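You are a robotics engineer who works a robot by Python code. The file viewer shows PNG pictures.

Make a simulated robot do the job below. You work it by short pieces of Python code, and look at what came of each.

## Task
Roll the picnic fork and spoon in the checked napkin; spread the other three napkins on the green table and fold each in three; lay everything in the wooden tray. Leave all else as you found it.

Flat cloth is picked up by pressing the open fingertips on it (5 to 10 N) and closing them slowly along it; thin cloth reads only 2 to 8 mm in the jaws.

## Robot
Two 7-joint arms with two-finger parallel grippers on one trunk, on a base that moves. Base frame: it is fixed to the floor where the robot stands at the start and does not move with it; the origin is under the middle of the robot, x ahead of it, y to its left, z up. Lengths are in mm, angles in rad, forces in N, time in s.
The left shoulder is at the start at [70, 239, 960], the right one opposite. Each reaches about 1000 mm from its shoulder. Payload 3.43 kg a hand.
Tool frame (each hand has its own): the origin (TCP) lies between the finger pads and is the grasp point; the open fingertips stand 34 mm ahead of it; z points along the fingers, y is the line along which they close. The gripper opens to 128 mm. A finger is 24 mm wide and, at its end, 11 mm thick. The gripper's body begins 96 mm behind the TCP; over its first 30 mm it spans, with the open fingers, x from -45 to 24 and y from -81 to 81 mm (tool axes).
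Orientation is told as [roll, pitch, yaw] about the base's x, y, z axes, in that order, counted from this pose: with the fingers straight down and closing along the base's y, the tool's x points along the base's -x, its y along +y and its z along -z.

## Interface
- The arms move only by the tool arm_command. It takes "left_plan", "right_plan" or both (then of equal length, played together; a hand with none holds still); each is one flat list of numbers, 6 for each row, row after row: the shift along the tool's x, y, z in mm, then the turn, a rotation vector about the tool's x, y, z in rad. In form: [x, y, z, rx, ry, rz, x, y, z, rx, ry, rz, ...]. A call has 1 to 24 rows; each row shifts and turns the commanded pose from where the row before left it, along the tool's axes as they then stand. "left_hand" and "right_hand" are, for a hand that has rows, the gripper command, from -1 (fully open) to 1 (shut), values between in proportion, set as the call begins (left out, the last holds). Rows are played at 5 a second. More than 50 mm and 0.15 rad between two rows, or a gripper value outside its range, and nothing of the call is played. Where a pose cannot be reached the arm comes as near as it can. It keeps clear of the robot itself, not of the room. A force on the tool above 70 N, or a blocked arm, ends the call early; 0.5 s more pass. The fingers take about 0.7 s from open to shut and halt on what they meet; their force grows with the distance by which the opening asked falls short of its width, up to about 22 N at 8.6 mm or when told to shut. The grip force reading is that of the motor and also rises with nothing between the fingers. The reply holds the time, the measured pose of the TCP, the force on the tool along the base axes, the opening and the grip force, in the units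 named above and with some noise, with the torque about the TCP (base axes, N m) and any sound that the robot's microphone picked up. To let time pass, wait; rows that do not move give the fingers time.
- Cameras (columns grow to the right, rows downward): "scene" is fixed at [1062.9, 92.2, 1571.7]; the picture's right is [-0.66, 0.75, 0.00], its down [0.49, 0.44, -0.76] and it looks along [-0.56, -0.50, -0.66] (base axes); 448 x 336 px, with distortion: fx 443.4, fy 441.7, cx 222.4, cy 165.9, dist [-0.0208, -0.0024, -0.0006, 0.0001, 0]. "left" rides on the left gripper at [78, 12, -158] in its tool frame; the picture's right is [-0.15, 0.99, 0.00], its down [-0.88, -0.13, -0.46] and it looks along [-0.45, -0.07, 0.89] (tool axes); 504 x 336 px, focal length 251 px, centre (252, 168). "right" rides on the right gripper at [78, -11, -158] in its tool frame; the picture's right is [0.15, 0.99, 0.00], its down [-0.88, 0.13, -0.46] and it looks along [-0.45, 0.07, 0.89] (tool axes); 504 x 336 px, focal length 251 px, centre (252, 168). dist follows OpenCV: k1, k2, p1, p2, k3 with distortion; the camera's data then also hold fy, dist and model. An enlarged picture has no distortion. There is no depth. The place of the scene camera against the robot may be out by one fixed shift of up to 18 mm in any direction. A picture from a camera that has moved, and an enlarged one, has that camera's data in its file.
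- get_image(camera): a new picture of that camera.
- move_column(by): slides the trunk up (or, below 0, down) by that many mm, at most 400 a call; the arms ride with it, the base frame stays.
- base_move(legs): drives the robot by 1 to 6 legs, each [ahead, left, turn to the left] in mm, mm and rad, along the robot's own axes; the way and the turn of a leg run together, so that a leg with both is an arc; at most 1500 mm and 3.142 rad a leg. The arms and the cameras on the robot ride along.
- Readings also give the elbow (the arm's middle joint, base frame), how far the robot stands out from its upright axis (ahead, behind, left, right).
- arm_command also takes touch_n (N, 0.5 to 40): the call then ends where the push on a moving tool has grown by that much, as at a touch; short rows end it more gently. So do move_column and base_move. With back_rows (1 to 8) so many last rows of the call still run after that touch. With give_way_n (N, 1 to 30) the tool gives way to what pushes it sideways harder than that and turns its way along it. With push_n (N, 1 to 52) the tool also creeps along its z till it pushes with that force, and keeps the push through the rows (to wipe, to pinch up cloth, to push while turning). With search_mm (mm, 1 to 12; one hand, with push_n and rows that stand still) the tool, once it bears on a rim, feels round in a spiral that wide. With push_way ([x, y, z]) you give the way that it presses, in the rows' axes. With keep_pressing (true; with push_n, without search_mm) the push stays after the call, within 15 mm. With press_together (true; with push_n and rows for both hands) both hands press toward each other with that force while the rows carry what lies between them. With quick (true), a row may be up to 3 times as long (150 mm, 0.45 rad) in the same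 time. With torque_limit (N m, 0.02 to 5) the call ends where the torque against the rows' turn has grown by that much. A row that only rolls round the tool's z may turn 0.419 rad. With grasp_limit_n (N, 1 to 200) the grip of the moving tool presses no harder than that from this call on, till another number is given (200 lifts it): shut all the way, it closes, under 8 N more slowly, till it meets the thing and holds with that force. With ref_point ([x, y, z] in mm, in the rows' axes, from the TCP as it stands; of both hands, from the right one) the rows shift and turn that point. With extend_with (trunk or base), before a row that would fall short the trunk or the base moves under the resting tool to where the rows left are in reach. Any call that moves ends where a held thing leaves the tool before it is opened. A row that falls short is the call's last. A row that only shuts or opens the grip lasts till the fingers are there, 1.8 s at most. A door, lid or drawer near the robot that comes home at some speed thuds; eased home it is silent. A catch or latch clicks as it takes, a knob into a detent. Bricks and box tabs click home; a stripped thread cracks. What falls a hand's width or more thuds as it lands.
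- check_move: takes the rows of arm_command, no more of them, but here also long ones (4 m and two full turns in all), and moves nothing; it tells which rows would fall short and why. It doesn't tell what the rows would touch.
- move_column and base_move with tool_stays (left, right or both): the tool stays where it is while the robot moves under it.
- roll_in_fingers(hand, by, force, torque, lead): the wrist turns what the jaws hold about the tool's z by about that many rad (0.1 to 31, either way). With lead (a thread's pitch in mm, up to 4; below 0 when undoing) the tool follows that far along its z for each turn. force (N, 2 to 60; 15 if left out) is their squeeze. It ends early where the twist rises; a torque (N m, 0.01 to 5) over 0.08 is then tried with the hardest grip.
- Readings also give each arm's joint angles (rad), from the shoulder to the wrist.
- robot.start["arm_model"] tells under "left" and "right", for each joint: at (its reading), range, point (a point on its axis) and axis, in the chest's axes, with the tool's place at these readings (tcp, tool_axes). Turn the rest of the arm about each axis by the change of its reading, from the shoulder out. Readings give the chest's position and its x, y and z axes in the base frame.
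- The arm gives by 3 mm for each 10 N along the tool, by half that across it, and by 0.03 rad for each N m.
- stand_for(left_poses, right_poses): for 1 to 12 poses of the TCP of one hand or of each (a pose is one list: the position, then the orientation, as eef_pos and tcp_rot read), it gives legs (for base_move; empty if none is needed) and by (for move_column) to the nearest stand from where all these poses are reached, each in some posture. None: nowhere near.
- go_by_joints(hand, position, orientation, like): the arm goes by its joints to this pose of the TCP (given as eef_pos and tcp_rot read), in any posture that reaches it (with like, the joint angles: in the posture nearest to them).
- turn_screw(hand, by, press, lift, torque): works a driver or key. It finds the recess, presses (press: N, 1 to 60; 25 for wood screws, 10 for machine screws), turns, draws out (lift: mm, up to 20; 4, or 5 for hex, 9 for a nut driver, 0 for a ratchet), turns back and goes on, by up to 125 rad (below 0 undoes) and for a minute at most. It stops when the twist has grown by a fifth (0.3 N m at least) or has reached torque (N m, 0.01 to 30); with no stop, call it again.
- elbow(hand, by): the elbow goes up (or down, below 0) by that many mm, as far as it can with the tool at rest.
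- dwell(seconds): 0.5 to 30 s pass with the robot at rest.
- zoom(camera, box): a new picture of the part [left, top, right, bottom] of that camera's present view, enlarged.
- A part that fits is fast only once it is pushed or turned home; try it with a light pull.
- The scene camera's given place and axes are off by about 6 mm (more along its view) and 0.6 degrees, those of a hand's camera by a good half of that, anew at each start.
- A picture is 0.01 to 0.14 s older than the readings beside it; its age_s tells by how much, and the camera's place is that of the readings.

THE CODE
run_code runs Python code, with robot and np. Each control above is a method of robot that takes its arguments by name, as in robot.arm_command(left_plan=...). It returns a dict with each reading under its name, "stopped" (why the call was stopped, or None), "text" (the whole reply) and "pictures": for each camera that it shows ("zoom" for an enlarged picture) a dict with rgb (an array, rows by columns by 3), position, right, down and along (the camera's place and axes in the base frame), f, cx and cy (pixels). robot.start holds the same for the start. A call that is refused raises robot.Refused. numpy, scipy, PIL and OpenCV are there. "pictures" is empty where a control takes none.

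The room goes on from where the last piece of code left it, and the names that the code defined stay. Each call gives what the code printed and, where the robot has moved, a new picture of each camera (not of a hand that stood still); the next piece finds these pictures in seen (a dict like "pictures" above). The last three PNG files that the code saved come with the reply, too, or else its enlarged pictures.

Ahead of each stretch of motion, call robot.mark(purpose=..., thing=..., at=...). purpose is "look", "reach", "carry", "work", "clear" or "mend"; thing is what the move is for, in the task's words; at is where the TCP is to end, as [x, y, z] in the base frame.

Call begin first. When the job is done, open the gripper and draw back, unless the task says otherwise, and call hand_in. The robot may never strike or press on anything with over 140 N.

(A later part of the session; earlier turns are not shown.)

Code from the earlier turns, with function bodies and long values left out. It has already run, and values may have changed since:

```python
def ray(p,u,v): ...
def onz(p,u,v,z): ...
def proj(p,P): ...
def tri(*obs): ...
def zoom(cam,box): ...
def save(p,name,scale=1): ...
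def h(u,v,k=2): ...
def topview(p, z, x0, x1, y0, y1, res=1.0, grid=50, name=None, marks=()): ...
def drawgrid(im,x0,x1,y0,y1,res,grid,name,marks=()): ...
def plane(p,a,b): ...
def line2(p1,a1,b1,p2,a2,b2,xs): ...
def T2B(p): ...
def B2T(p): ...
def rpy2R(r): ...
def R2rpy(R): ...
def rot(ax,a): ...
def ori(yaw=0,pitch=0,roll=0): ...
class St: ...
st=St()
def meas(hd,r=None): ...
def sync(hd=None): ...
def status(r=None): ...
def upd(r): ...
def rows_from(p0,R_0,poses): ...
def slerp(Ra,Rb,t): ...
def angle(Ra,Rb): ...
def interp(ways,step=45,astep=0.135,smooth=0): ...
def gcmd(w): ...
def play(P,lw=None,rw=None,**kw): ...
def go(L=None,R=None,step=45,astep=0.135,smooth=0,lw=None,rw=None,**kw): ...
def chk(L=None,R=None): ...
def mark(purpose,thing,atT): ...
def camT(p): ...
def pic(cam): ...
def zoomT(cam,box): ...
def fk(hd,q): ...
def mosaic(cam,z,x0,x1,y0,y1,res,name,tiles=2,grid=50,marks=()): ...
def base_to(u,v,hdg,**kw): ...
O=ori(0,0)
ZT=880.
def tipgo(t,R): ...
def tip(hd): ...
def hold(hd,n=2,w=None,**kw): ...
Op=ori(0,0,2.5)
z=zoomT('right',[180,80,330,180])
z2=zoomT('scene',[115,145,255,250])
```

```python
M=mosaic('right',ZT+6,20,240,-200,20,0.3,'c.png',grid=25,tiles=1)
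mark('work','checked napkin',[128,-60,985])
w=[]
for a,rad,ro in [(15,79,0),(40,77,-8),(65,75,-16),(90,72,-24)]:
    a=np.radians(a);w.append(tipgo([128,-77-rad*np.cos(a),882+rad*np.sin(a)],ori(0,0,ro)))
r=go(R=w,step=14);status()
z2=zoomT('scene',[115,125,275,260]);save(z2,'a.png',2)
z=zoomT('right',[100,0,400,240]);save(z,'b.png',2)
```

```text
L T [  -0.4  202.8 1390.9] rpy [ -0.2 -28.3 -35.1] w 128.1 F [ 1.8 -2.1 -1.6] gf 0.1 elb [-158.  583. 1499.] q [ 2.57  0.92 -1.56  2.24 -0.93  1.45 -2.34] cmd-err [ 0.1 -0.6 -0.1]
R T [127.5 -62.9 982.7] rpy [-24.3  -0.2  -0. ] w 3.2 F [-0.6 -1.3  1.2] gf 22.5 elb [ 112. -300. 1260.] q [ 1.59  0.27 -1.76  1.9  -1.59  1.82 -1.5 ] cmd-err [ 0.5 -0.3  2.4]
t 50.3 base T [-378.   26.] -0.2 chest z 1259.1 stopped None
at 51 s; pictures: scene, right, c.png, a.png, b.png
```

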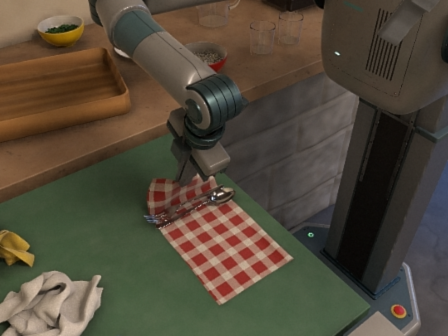

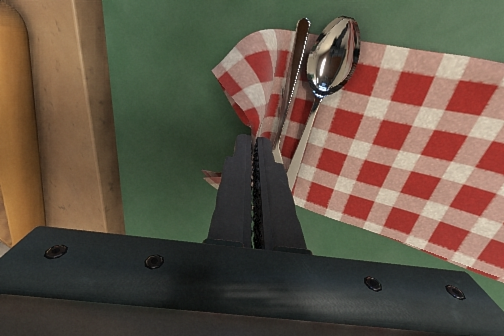

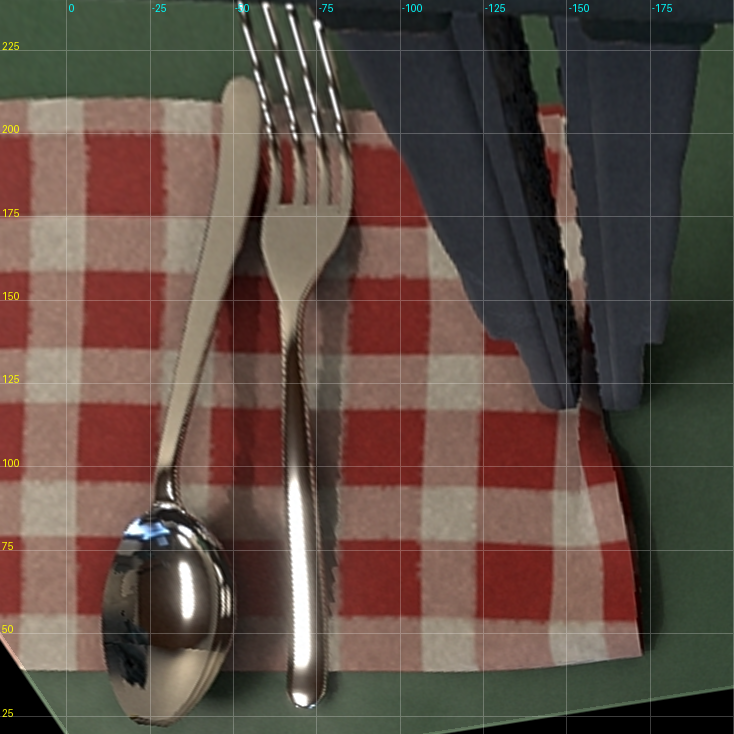

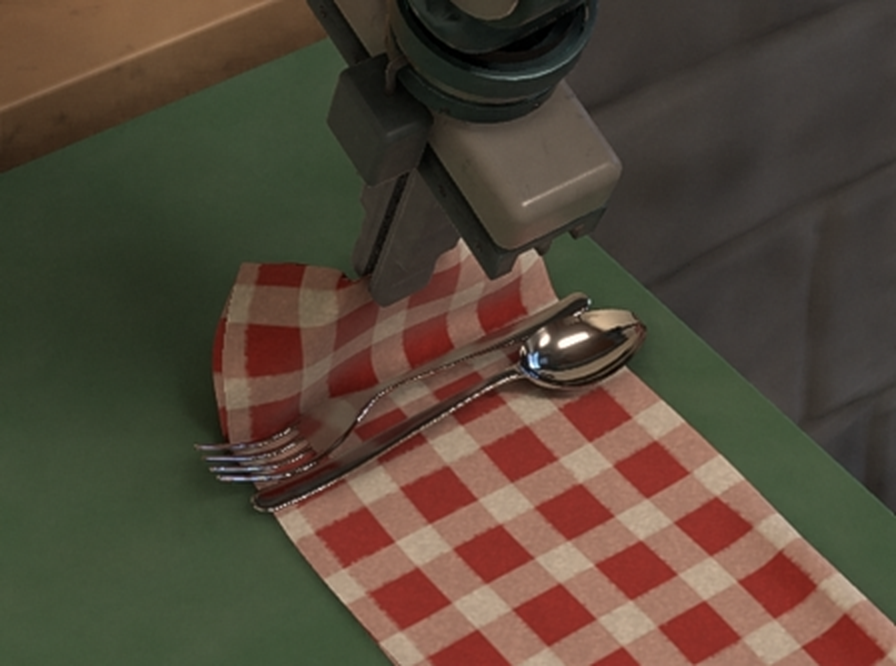

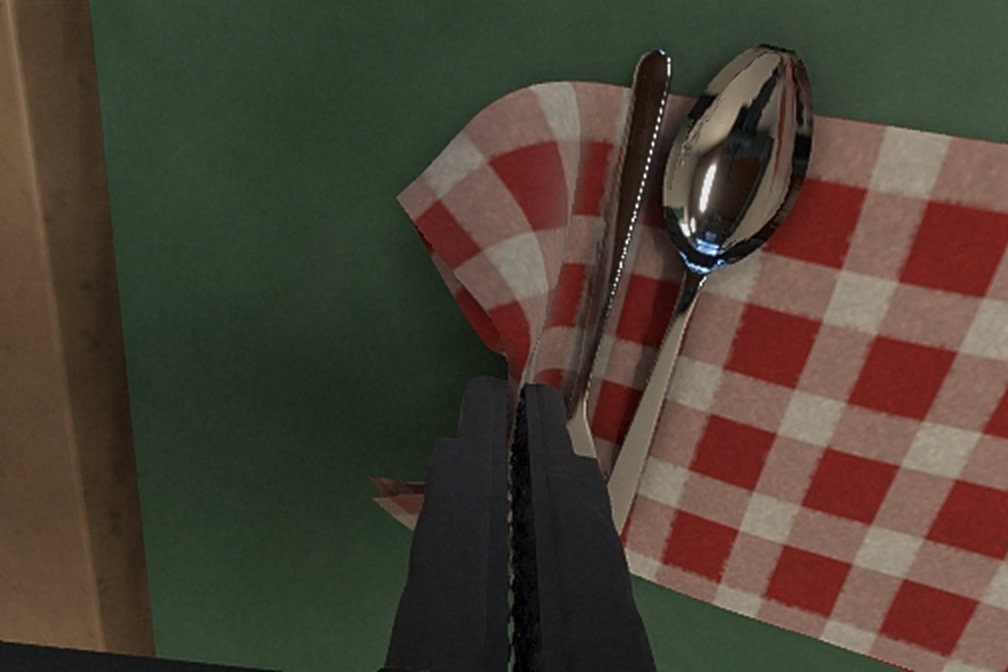

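```python
w=[tipgo([128,-52,946],ori(0,0,-33)),tipgo([128,-30,928],ori(0,0,-42)),tipgo([128,-14,906],ori(0,0,-50))]
chk(R=w)
mark('work','checked napkin',w[-1][0])
r=go(R=w,step=14);status()
z2=zoomT('scene',[125,135,285,270]);save(z2,'a.png',2)
z=zoomT('right',[100,0,400,240]);save(z,'b.png',2)
z=zoomT('left',[140,0,320,140]);save(z,'c.png',2)
```

```text
every row is in reach
L T [  -0.2  202.8 1390.8] rpy [ -0.2 -28.3 -35.1] w 128.1 F [ 1.9 -2.5 -0.8] gf 0.0 elb [-157.  582. 1501.] q [ 2.57  0.92 -1.56  2.24 -0.94  1.44 -2.33] cmd-err [-0.1 -0.6  0. ]
R T [127.1  12.4 924.8] rpy [-50.2   0.1   0.1] w 3.2 F [-0.9 -1.3  1.8] gf 22.2 elb [ 101.  -92. 1262.] q [ 1.62 -0.24 -2.17  1.43 -1.4   1.85 -1.54] cmd-err [ 0.9 -0.4  3.1]
t 53.1 base T [-378.   26.] -0.2 chest z 1261.0 stopped None
at 53 s; pictures: scene, right, a.png, b.png, c.png
```

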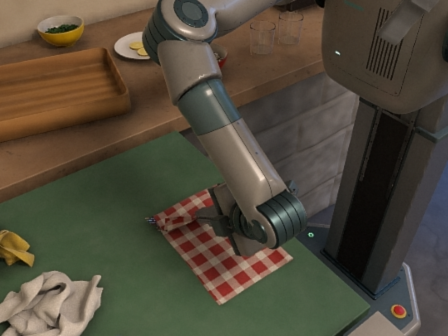

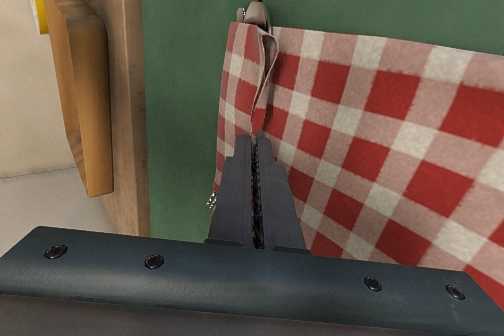

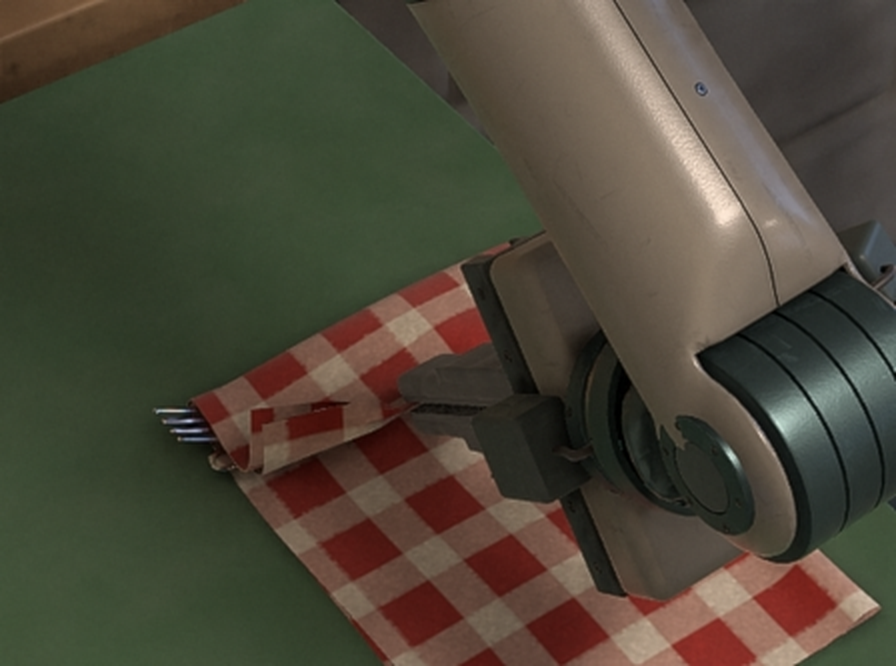

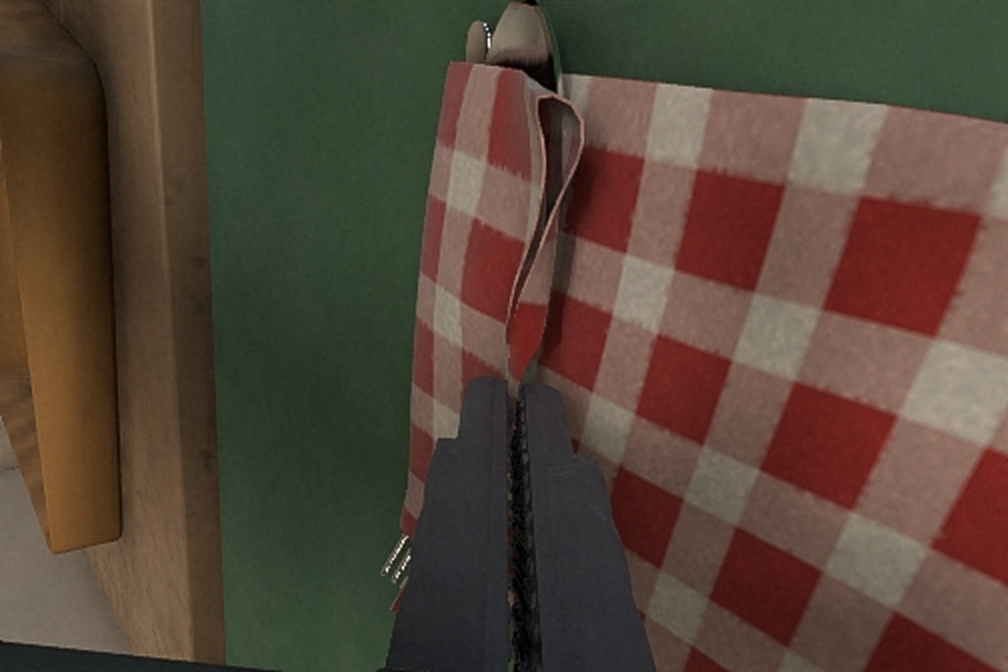

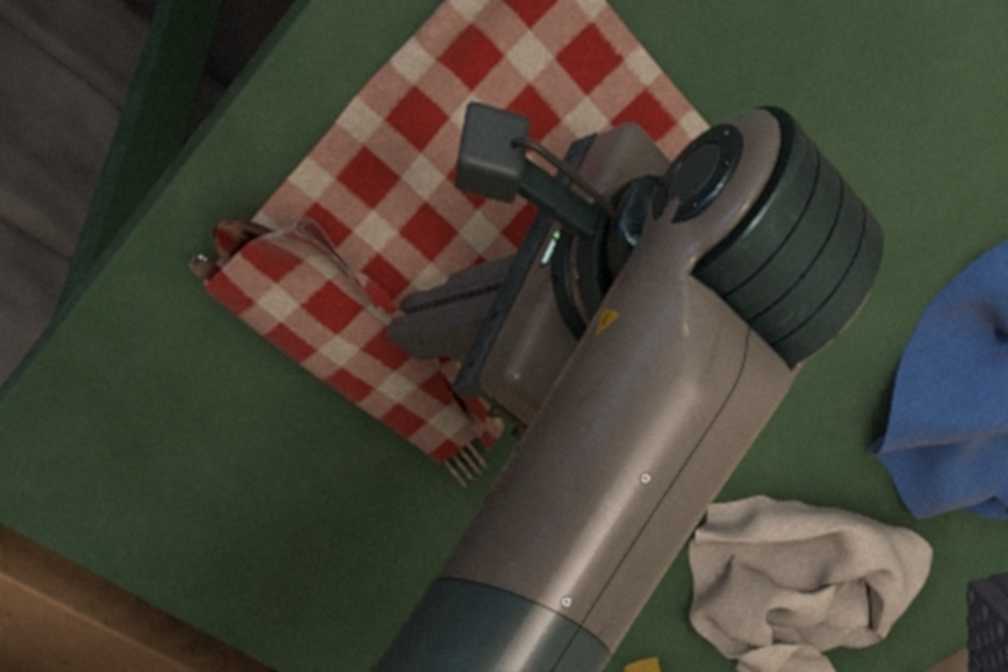

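```python
Oa=ori(0,0,-50)
mark('work','checked napkin',tipgo([128,-10,894],Oa)[0])
r=go(R=[tipgo([128,-10,894],Oa)],step=7)
mark('clear','checked napkin',[110,-250,1070])
hold('right',2,w=14)
r=go(R=[tipgo([128,12,905],Oa),tipgo([128,15,950],ori(0,0,-38))],step=14);status()
z=zoomT('right',[100,0,400,240]);save(z,'b.png',2)
r=go(R=[([120,-100,1050],ori(0,0,0)),([110,-250,1060],ori(0,0,35))],rw=60,smooth=1);status()
z2=zoomT('scene',[125,135,285,270]);save(z2,'a.png',2)
z=zoomT('left',[140,0,320,140]);save(z,'c.png',2)
```

```text
L T [  -0.1  203.2 1390.8] rpy [ -0.2 -28.3 -35.1] w 128.1 F [ 1.6 -2.2 -1.3] gf 0.2 elb [-157.  583. 1501.] q [ 2.57  0.92 -1.56  2.24 -0.94  1.44 -2.33] cmd-err [-0.1 -0.9  0. ]
R T [127.2  35.4 973.3] rpy [-38.4   0.1   0.3] w 14.0 F [-0.9 -0.5  0.9] gf 0.0 elb [ 107. -125. 1305.] q [ 1.71 -0.15 -2.02  1.55 -1.38  1.78 -1.52] cmd-err [0.8 0.6 3.5]
t 57.3 base T [-378.   25.] -0.2 chest z 1261.0 stopped None
L T [  -0.1  201.1 1391. ] rpy [ -0.1 -28.2 -35.1] w 128.1 F [ 1.6 -2.7 -1.5] gf 0.0 elb [-157.  583. 1498.] q [ 2.57  0.92 -1.56  2.23 -0.94  1.45 -2.34] cmd-err [-0.1  1.1 -0.2]
R T [ 108.9 -249.4 1057.8] rpy [34.7 -0.1  0.1] w 59.8 F [0.6 0.  0. ] gf 0.0 elb [-143. -613. 1268.] q [ 1.65  1.24 -1.68  2.09 -1.13  1.09 -2.42] cmd-err [ 1.1 -0.6  2.2]
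t 60.6 base T [-378.   26.] -0.2 chest z 1258.6 stopped None
at 61 s; pictures: scene, right, b.png, a.png, c.png
```

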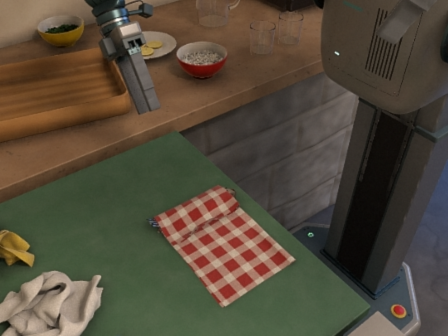

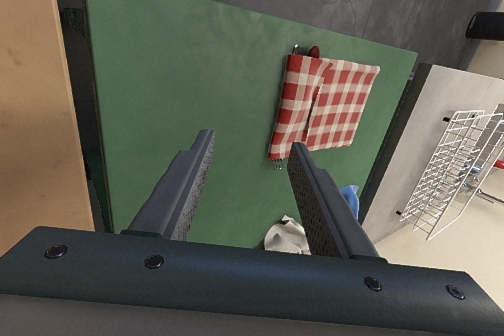

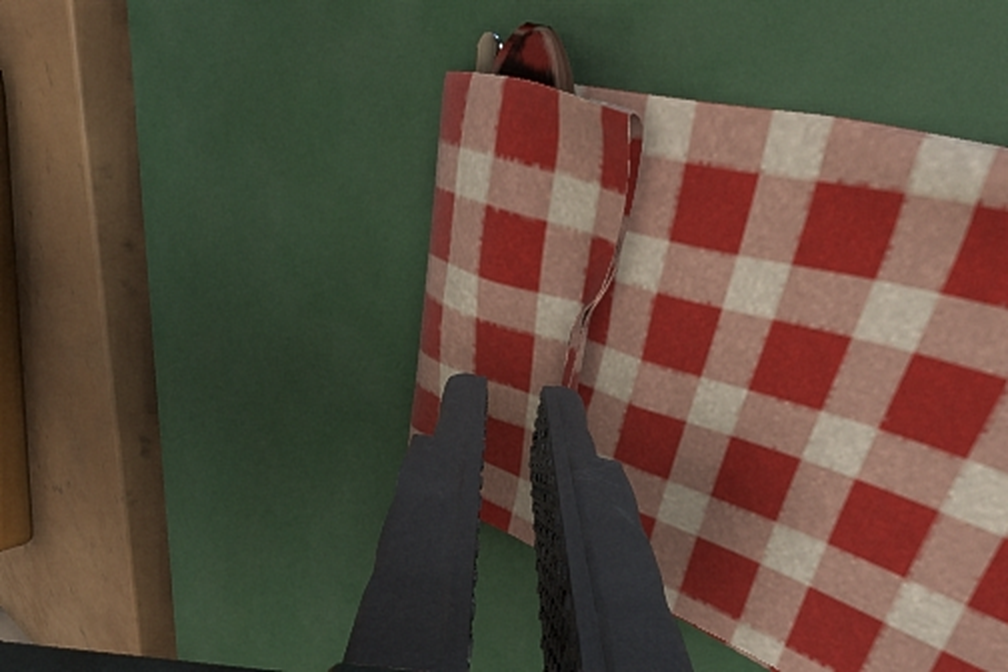

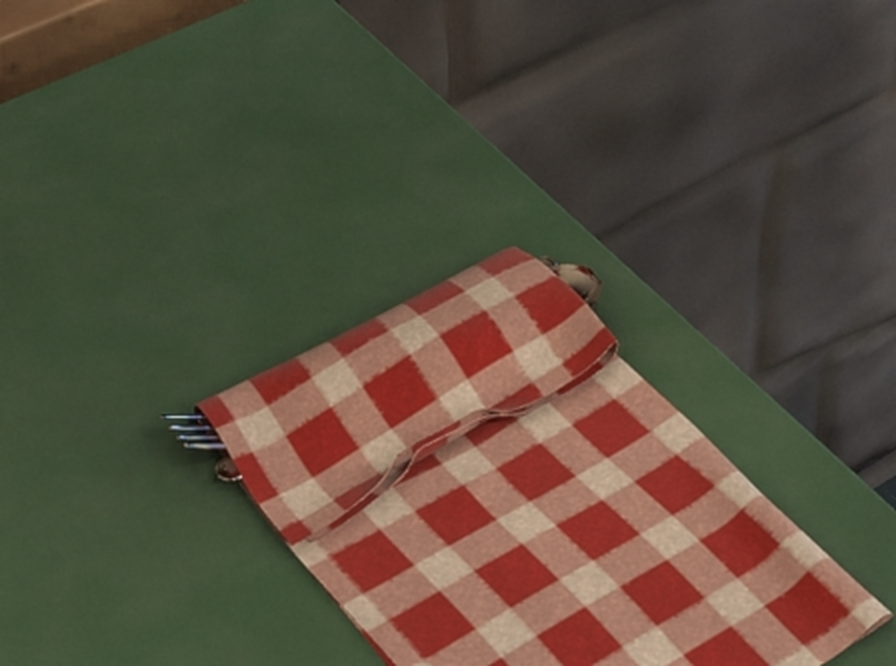

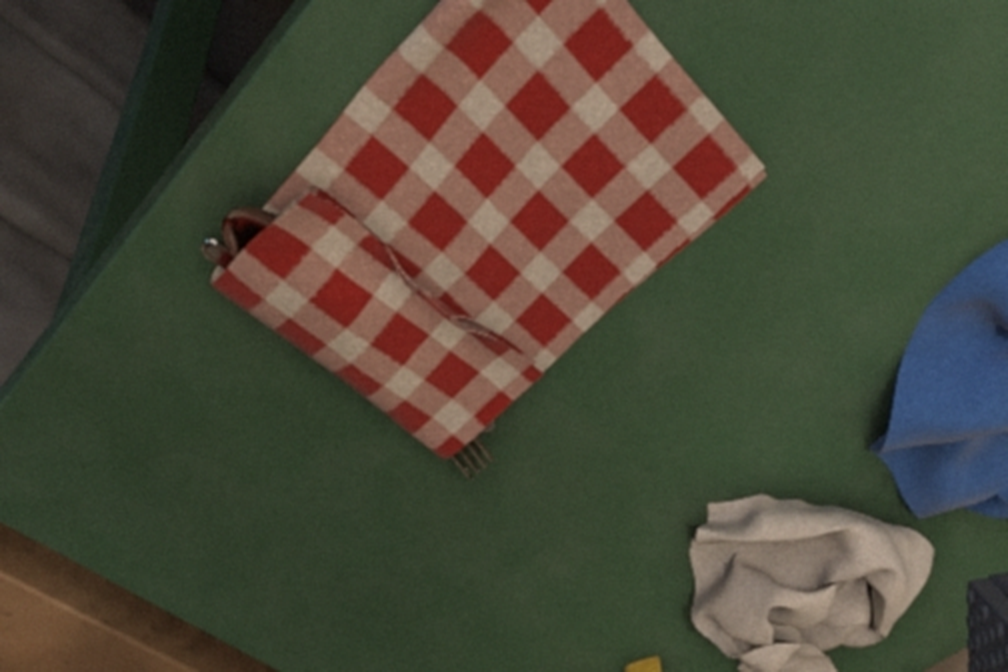

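```python
a=mosaic('scene',ZT+10,0,260,-130,190,0.5,None,tiles=1);b=mosaic('right',ZT+10,0,260,-130,190,0.5,None,tiles=1)
drawgrid(a,0,260,-130,190,0.5,25,'a.png');drawgrid(b,0,260,-130,190,0.5,25,'b.png')
w=[([100,0,1100],ori(0,0,10)),tipgo([125,-45,890],ori(0,0,20)),tipgo([125,-30,900],ori(0,0,-20)),tipgo([125,-10,895],ori(0,0,-55))]
chk(L=w)
```

```text
every row is in reach
at 61 s; pictures: scene, a.png, b.png
```

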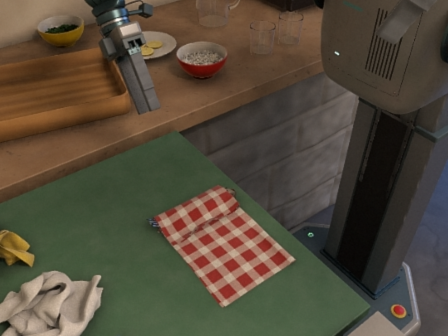

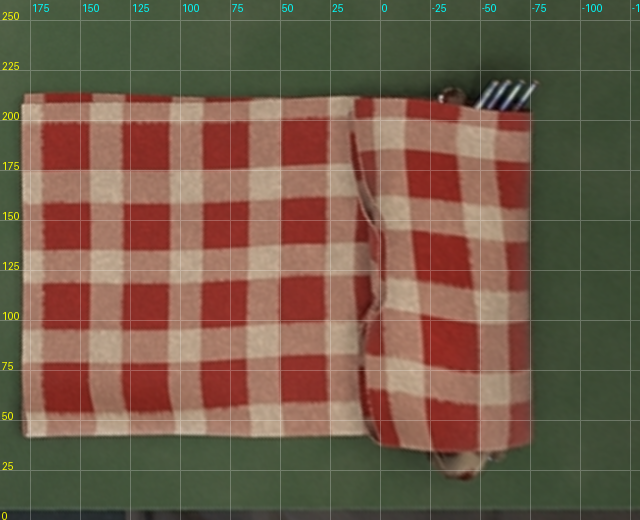

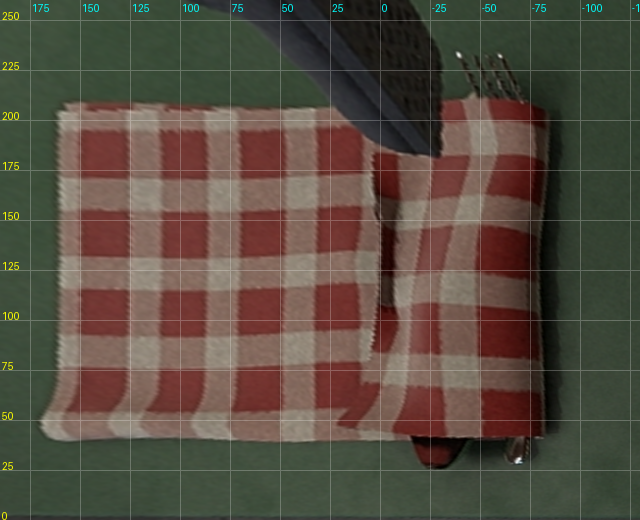

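```python
mark('reach','checked napkin',[122,-49,918])
r=go(L=[([90,20,1120],ori(-8,-5,0)),([122,-49,975],O),([122,-49,950],O)],lw=72,smooth=2,step=[48,40,15]);status()
z=zoomT('left',[100,0,400,240]);save(z,'a.png',2)
z2=zoomT('right',[230,20,390,190]);save(z2,'b.png',2)
```

```text
L T [121.1 -48.7 950.8] rpy [ 0.2  0.  -0.1] w 72.3 F [ 1.2  0.4 -0.1] gf 0.1 elb [ 107.  243. 1362.] q [ 1.85  0.02 -2.1   1.8  -1.39  1.02 -1.49] cmd-err [ 0.9 -0.3 -0.8]
R T [ 108.8 -250.1 1057.6] rpy [34.7 -0.1  0.1] w 59.8 F [0.5 0.6 0.1] gf 0.0 elb [-143. -613. 1269.] q [ 1.65  1.24 -1.68  2.1  -1.13  1.09 -2.41] cmd-err [1.2 0.1 2.4]
t 65.0 base T [-378.   26.] -0.2 chest z 1258.9 stopped None
at 65 s; pictures: scene, left, a.png, b.png
```

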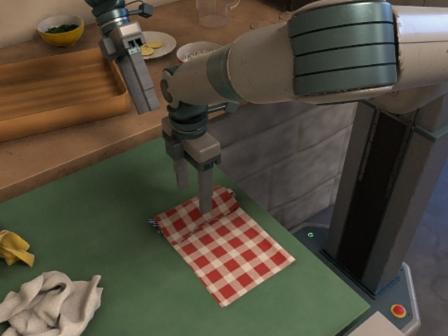

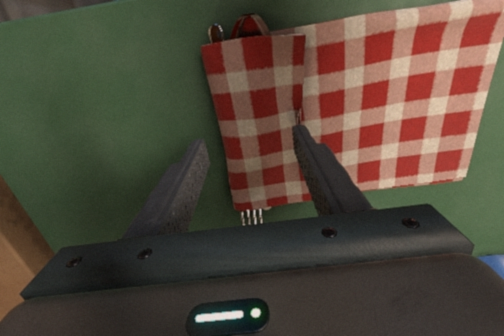

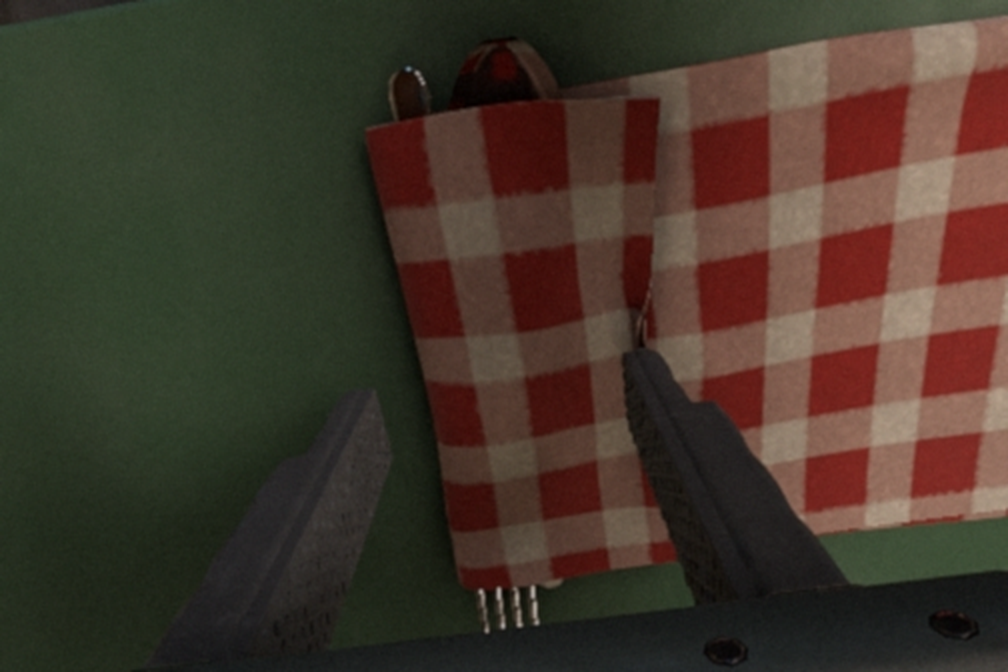

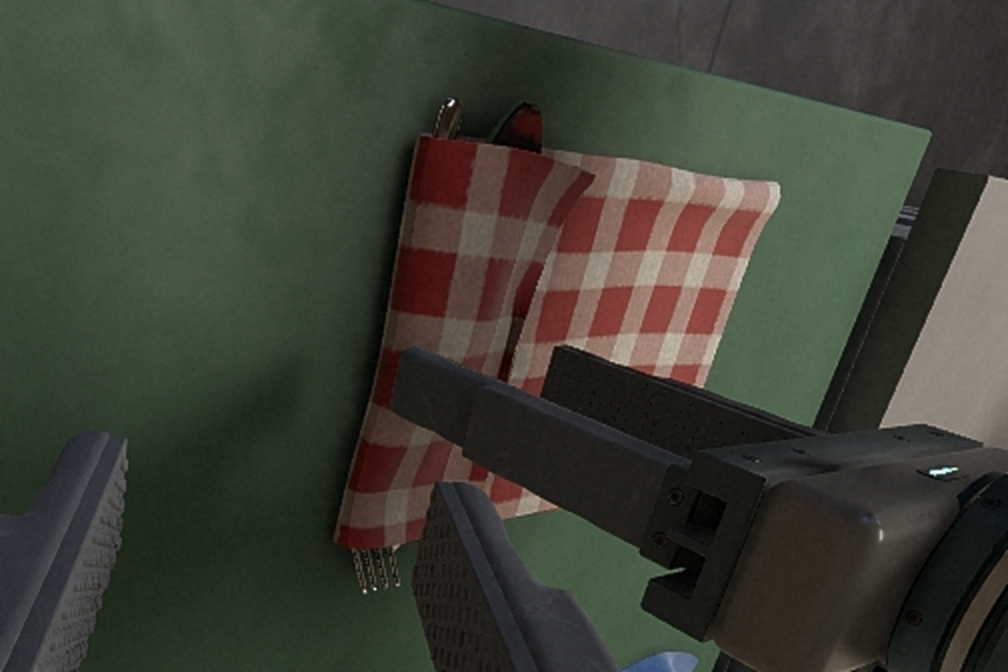

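```python
mark('reach','checked napkin',[124,-50,918])
r=go(L=[([124,-53,930],O),([124,-53,918.5],O)],step=[12,6]);status()
z2=zoomT('right',[230,20,390,190]);save(z2,'a.png',2)
r=go(L=[([124,-51,918.5],O)],lw=50)
r=go(L=[([124,-49,918.5],O)],lw=32);status()
z2=zoomT('right',[230,20,390,190]);save(z2,'b.png',2)
z=zoomT('left',[100,0,400,240]);save(z,'c.png',2)
```

```text
L T [122.7 -53.5 919.4] rpy [ 0.2  0.  -0.1] w 72.3 F [ 1.3 -0.3 -0.8] gf 0.0 elb [ 111.  232. 1341.] q [ 1.8  -0.   -2.14  1.77 -1.42  0.98 -1.48] cmd-err [ 1.3  0.5 -0.9]
R T [ 108.8 -250.2 1057.6] rpy [34.7 -0.1  0.1] w 59.8 F [0.7 0.7 0.1] gf 0.1 elb [-143. -613. 1269.] q [ 1.65  1.24 -1.68  2.1  -1.13  1.09 -2.41] cmd-err [1.2 0.2 2.4]
t 66.6 base T [-378.   26.] -0.2 chest z 1259.0 stopped None
L T [122.7 -49.  919.5] rpy [ 0.  -0.2 -0.1] w 30.9 F [ 1.  -0.4 -0.6] gf 0.1 elb [ 110.  237. 1342.] q [ 1.81  0.01 -2.14  1.78 -1.44  0.98 -1.48] cmd-err [ 1.3 -0.  -1. ]
R T [ 108.8 -250.2 1057.7] rpy [34.7 -0.1  0.1] w 59.8 F [0.7 0.8 0. ] gf 0.1 elb [-143. -613. 1269.] q [ 1.65  1.24 -1.68  2.1  -1.13  1.09 -2.41] cmd-err [1.2 0.2 2.3]
t 68.1 base T [-378.   26.] -0.2 chest z 1259.0 stopped None
at 68 s; pictures: scene, left, a.png, b.png, c.png
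```

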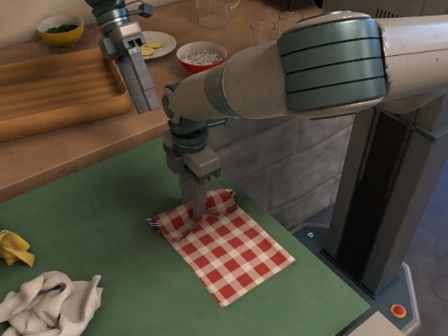

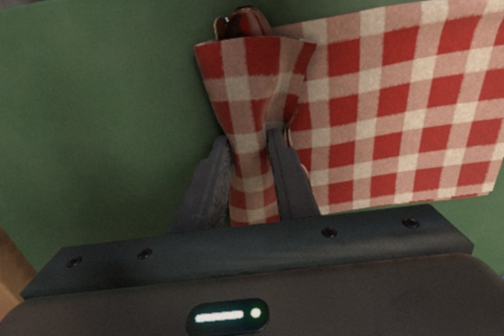

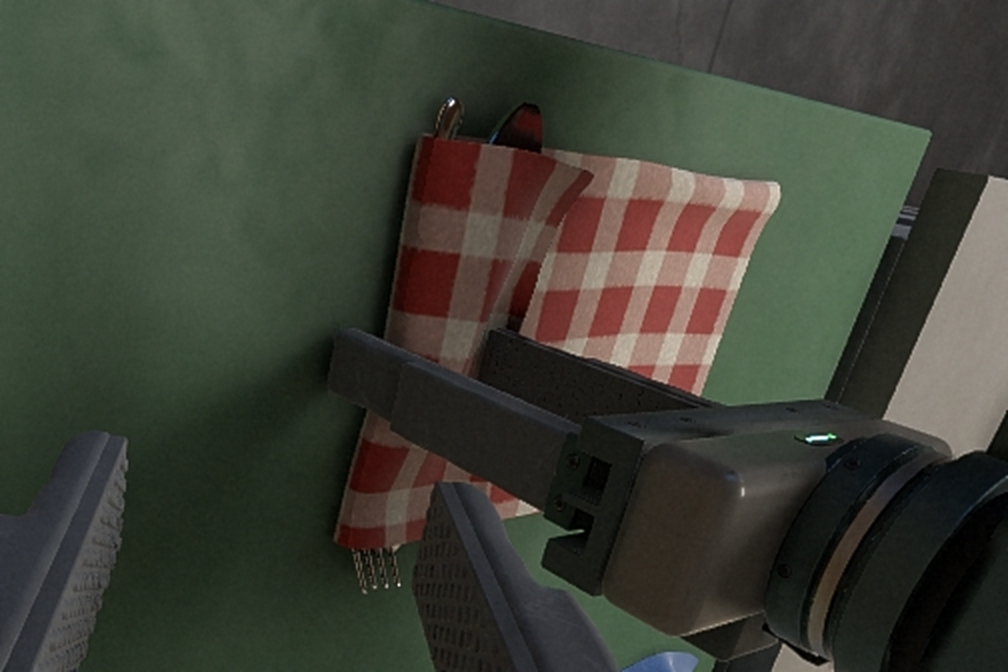

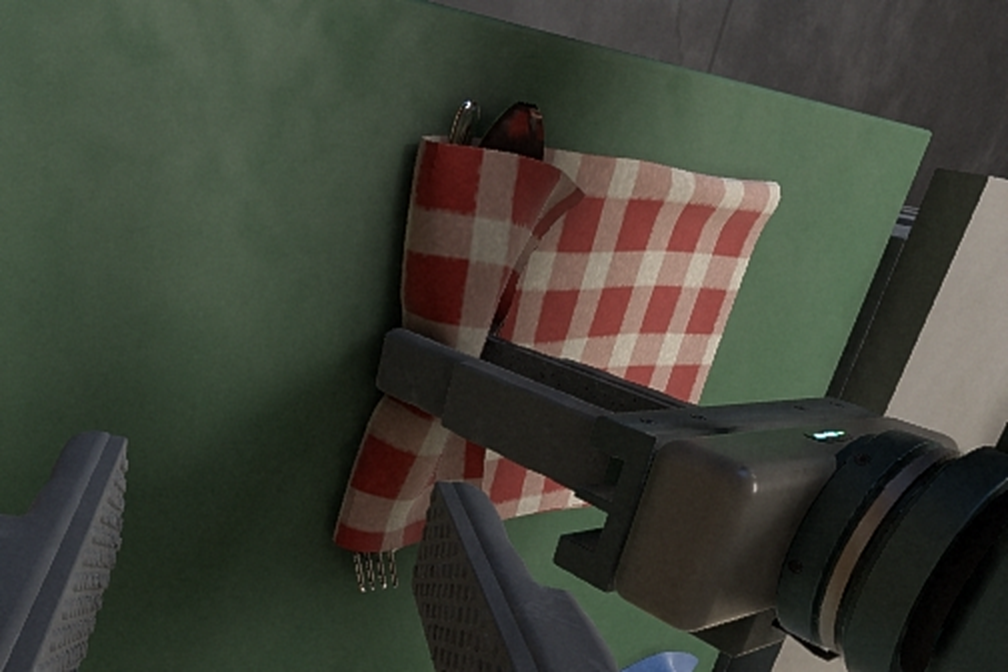

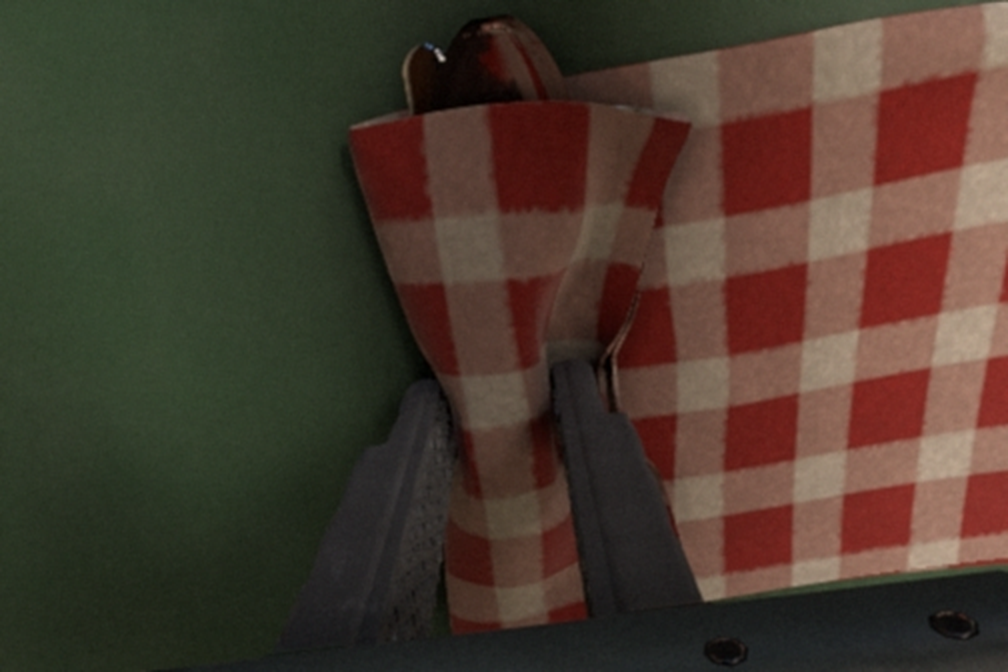

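```python
r=go(L=[([124,-47,918.5],O)]*3,lw=0,grasp_limit_n=12);status()
z=zoomT('left',[100,0,400,240]);save(z,'c.png',2)
def turn_path(u,v0,v1,z0,z1,a0,a1,lift,n=4,d=10):
    "the bundle's middle lies d mm behind the tips"
    w=[]
    for i in range(1,n+1):
        t=i/n;R=ori(0,0,a0+(a1-a0)*t)
        c=np.array([u,v0+(v1-v0)*t,z0+(z1-z0)*t+lift*np.sin(np.pi*t)])
        w.append(tipgo(c+d*R[:,2],R))
    return w
w=turn_path(124,-47,-22,894.5,906,0,-57,8)
mark('work','checked napkin',w[-1][0])
r=go(L=w,astep=0.13);status()
z2=zoomT('right',[230,20,390,190]);save(z2,'a.png',2)
z=zoomT('left',[100,0,400,240]);save(z,'b.png',2)
```

```text
L T [122.9 -47.2 920.1] rpy [ 0.2  0.  -0.1] w 11.2 F [0.7 0.6 1.4] gf 9.3 elb [ 110.  238. 1343.] q [ 1.81  0.01 -2.14  1.78 -1.43  0.98 -1.48] cmd-err [ 1.1  0.2 -1.6]
R T [ 108.8 -250.1 1057.7] rpy [34.7 -0.1  0.1] w 59.8 F [0.7 0.8 0. ] gf 0.1 elb [-143. -613. 1269.] q [ 1.65  1.24 -1.68  2.1  -1.13  1.09 -2.41] cmd-err [1.2 0.1 2.3]
t 69.5 base T [-378.   26.] -0.2 chest z 1259.1 stopped None
L T [122.6  -1.4 919.9] rpy [-56.9   0.1   0.2] w 10.4 F [ 1.9 -3.7 -2.2] gf 10.9 elb [  41.  498. 1186.] q [ 1.4   0.65 -1.95  1.98 -1.35  0.24 -2.2 ] cmd-err [ 1.4 -0.4 -0.8]
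R T [ 108.9 -250.  1057.6] rpy [34.7 -0.1  0.1] w 59.8 F [-0.1  0.7 -0.2] gf 0.2 elb [-142. -614. 1268.] q [ 1.65  1.25 -1.68  2.09 -1.13  1.09 -2.42] cmd-err [1.1 0.  2.4]
t 72.4 base T [-378.   26.] -0.2 chest z 1258.2 stopped None
at 72 s; pictures: scene, left, c.png, a.png, b.png
```

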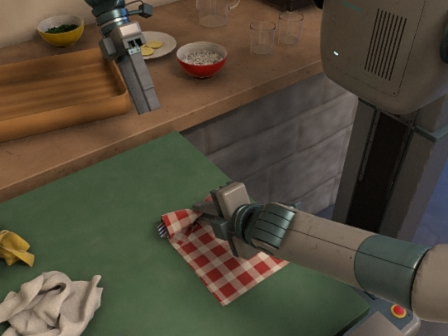

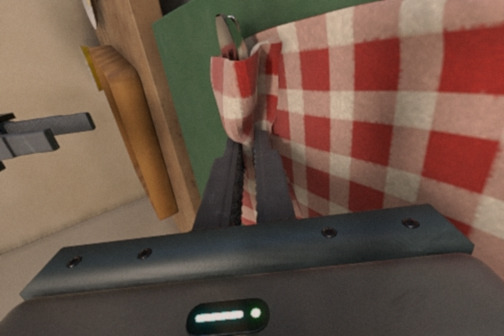

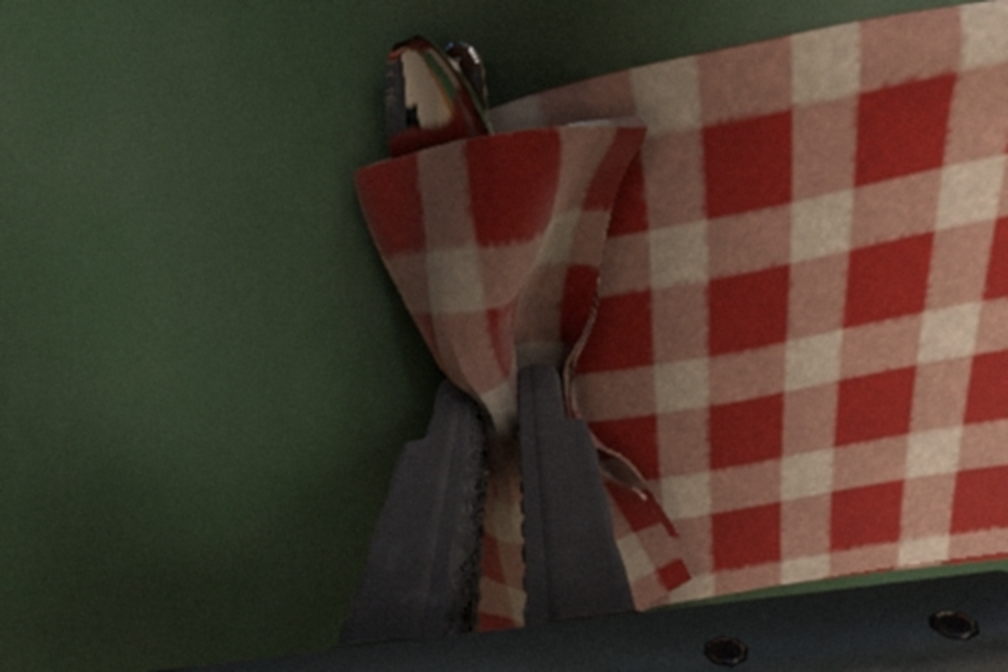

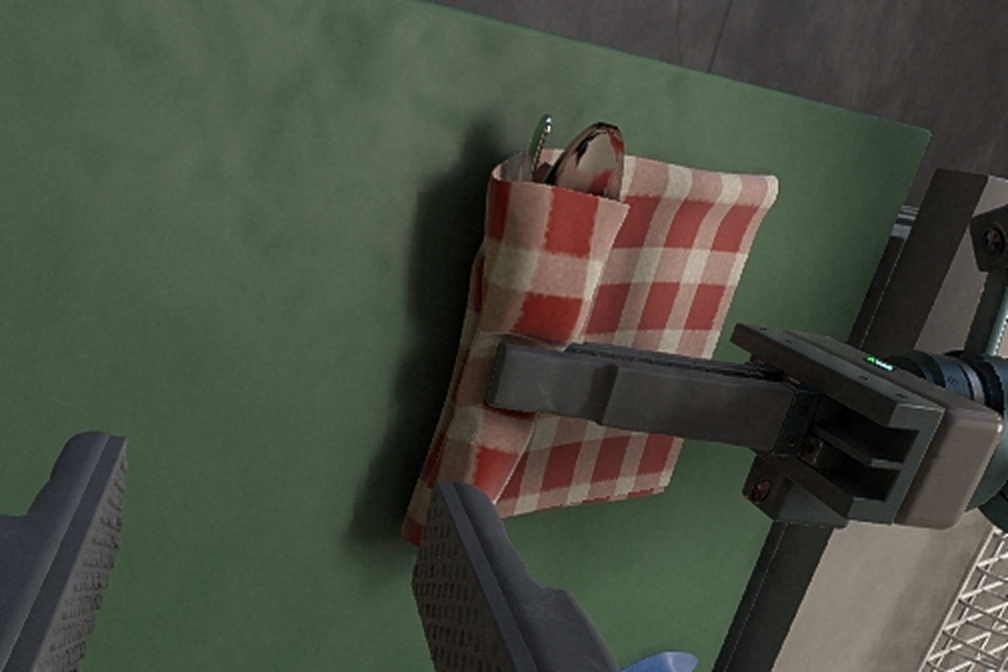

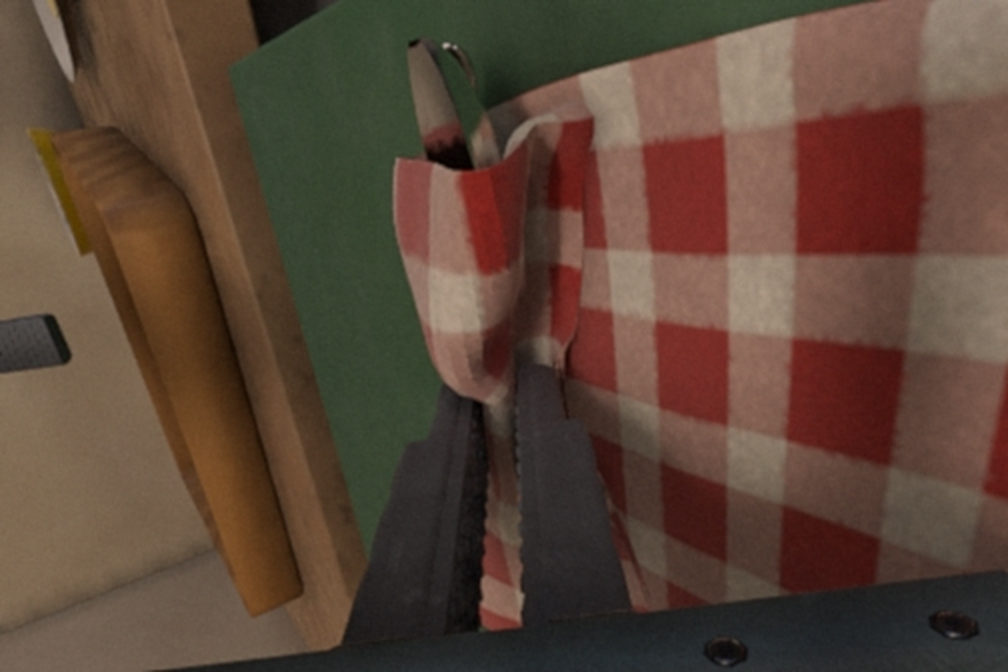

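```python
Ob=ori(0,0,-57)
t=tip('left');print(t)
mark('clear','checked napkin',[124,20,960])
r=go(L=[tipgo([124,-27,902],Ob),tipgo([124,-25,903],Ob)],lw=24)
r=go(L=[tipgo([124,8,905],Ob),tipgo([124,14,935],ori(0,0,-45))],step=12);status()
z2=zoomT('right',[230,20,390,190]);save(z2,'a.png',2)
z=zoomT('left',[100,0,400,240]);save(z,'b.png',2)
```

```text
[122.64516018 -29.91078839 901.32994035]
L T [122.4  38.6 960. ] rpy [-44.9   0.    0.2] w 24.4 F [ 1.5 -2.2 -1.6] gf 0.0 elb [  45.  502. 1276.] q [ 1.66  0.66 -2.09  2.08 -1.48  0.36 -1.91] cmd-err [ 1.6 -0.6 -1. ]
R T [ 108.7 -250.2 1057.6] rpy [34.7 -0.1  0.1] w 59.8 F [0.2 0.5 0.1] gf 0.0 elb [-142. -614. 1268.] q [ 1.65  1.25 -1.68  2.09 -1.13  1.09 -2.42] cmd-err [1.3 0.2 2.4]
t 75.0 base T [-378.   25.] -0.2 chest z 1258.5 stopped None
at 75 s; pictures: scene, left, a.png, b.png
```

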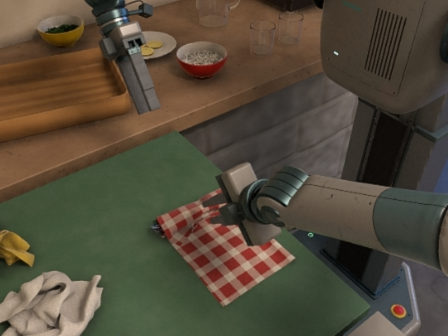

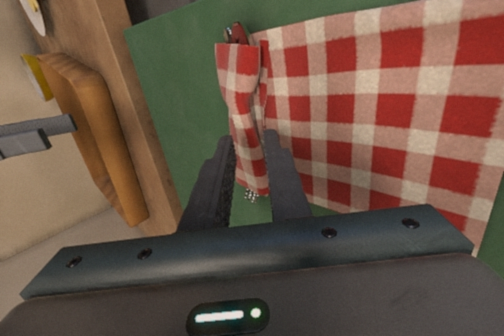

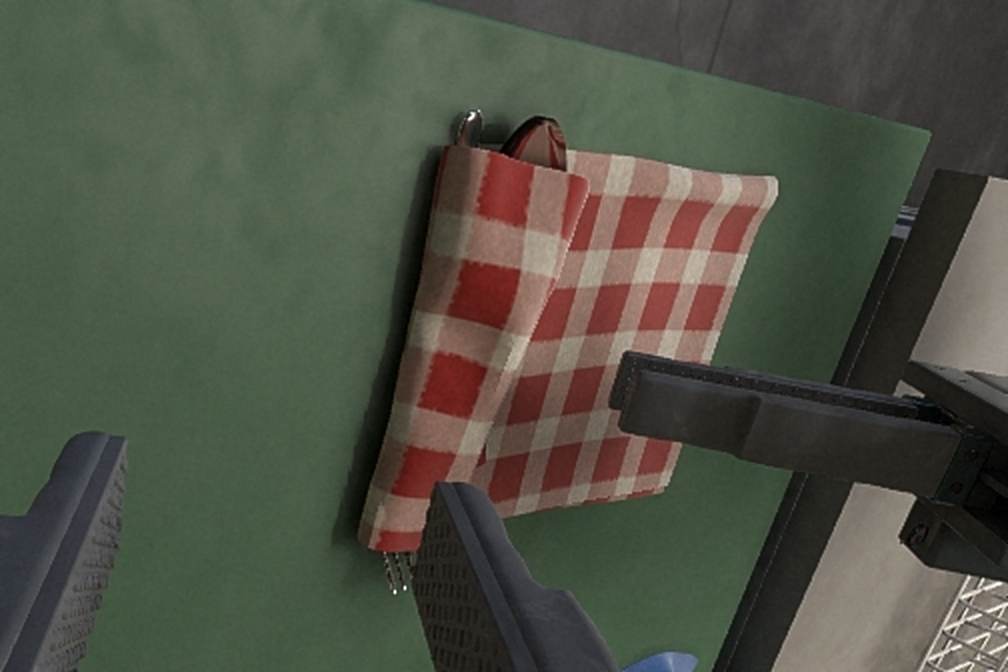

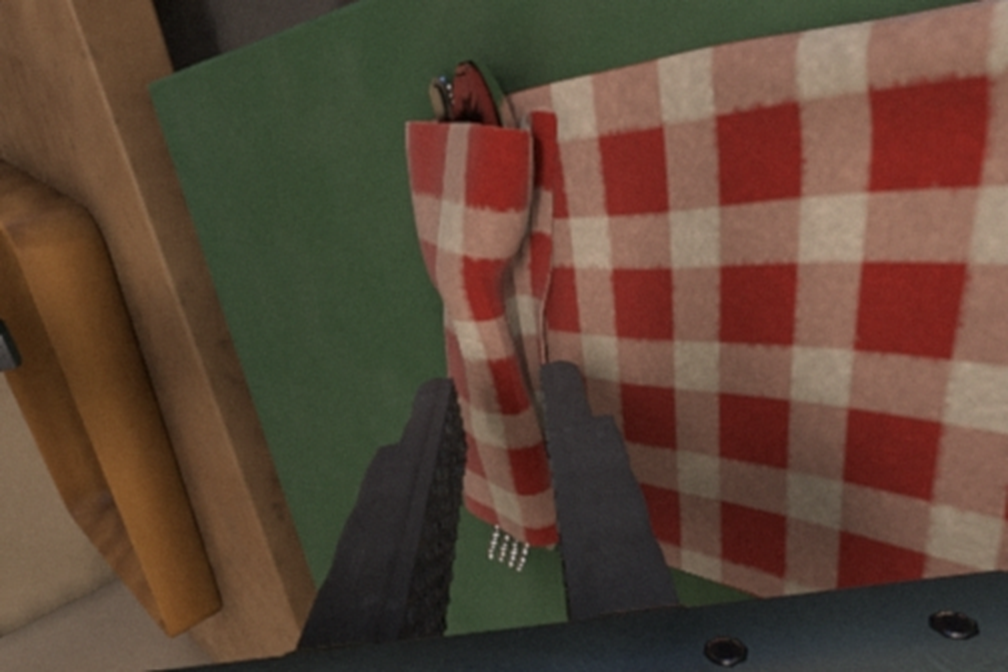

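```python
mark('clear','checked napkin',[60,330,1120])
r=go(L=[([110,130,1040],ori(0,0,-38)),([60,330,1120],ori(-20,-8,-32))],lw=60,smooth=1);status()
a=mosaic('scene',ZT+2,0,260,-130,200,0.5,None,tiles=1);b=mosaic('right',ZT+2,0,260,-130,200,0.5,None,tiles=1)
drawgrid(a,0,260,-130,200,0.5,25,'a.png');drawgrid(b,0,260,-130,200,0.5,25,'b.png')
z2=zoomT('scene',[135,160,255,260]);save(z2,'c.png',2)
chk(R=[([125,100,1020],O),tipgo([125,158,884],ori(0,0,-2.5)),tipgo([125,0,1030],ori(0,0,20)),tipgo([125,-120,895],ori(0,0,50))])
```

```text
L T [  58.1  330.1 1121.3] rpy [-31.9  -7.8 -20.1] w 60.5 F [ 1.7 -1.9 -1.2] gf 0.0 elb [-190.  671. 1307.] q [ 2.04  1.34 -1.92  2.14 -0.96  1.26 -2.82] cmd-err [ 1.9 -0.1 -1.3]
R T [ 109.  -249.  1057.9] rpy [34.7 -0.1  0.1] w 59.8 F [ 0.5  0.4 -0.4] gf 0.1 elb [-143. -613. 1269.] q [ 1.65  1.24 -1.68  2.09 -1.13  1.09 -2.42] cmd-err [ 1.  -1.   2.1]
t 77.9 base T [-378.   25.] -0.2 chest z 1259.2 stopped None
every row is in reach
at 78 s; pictures: scene, left, a.png, b.png, c.png
```

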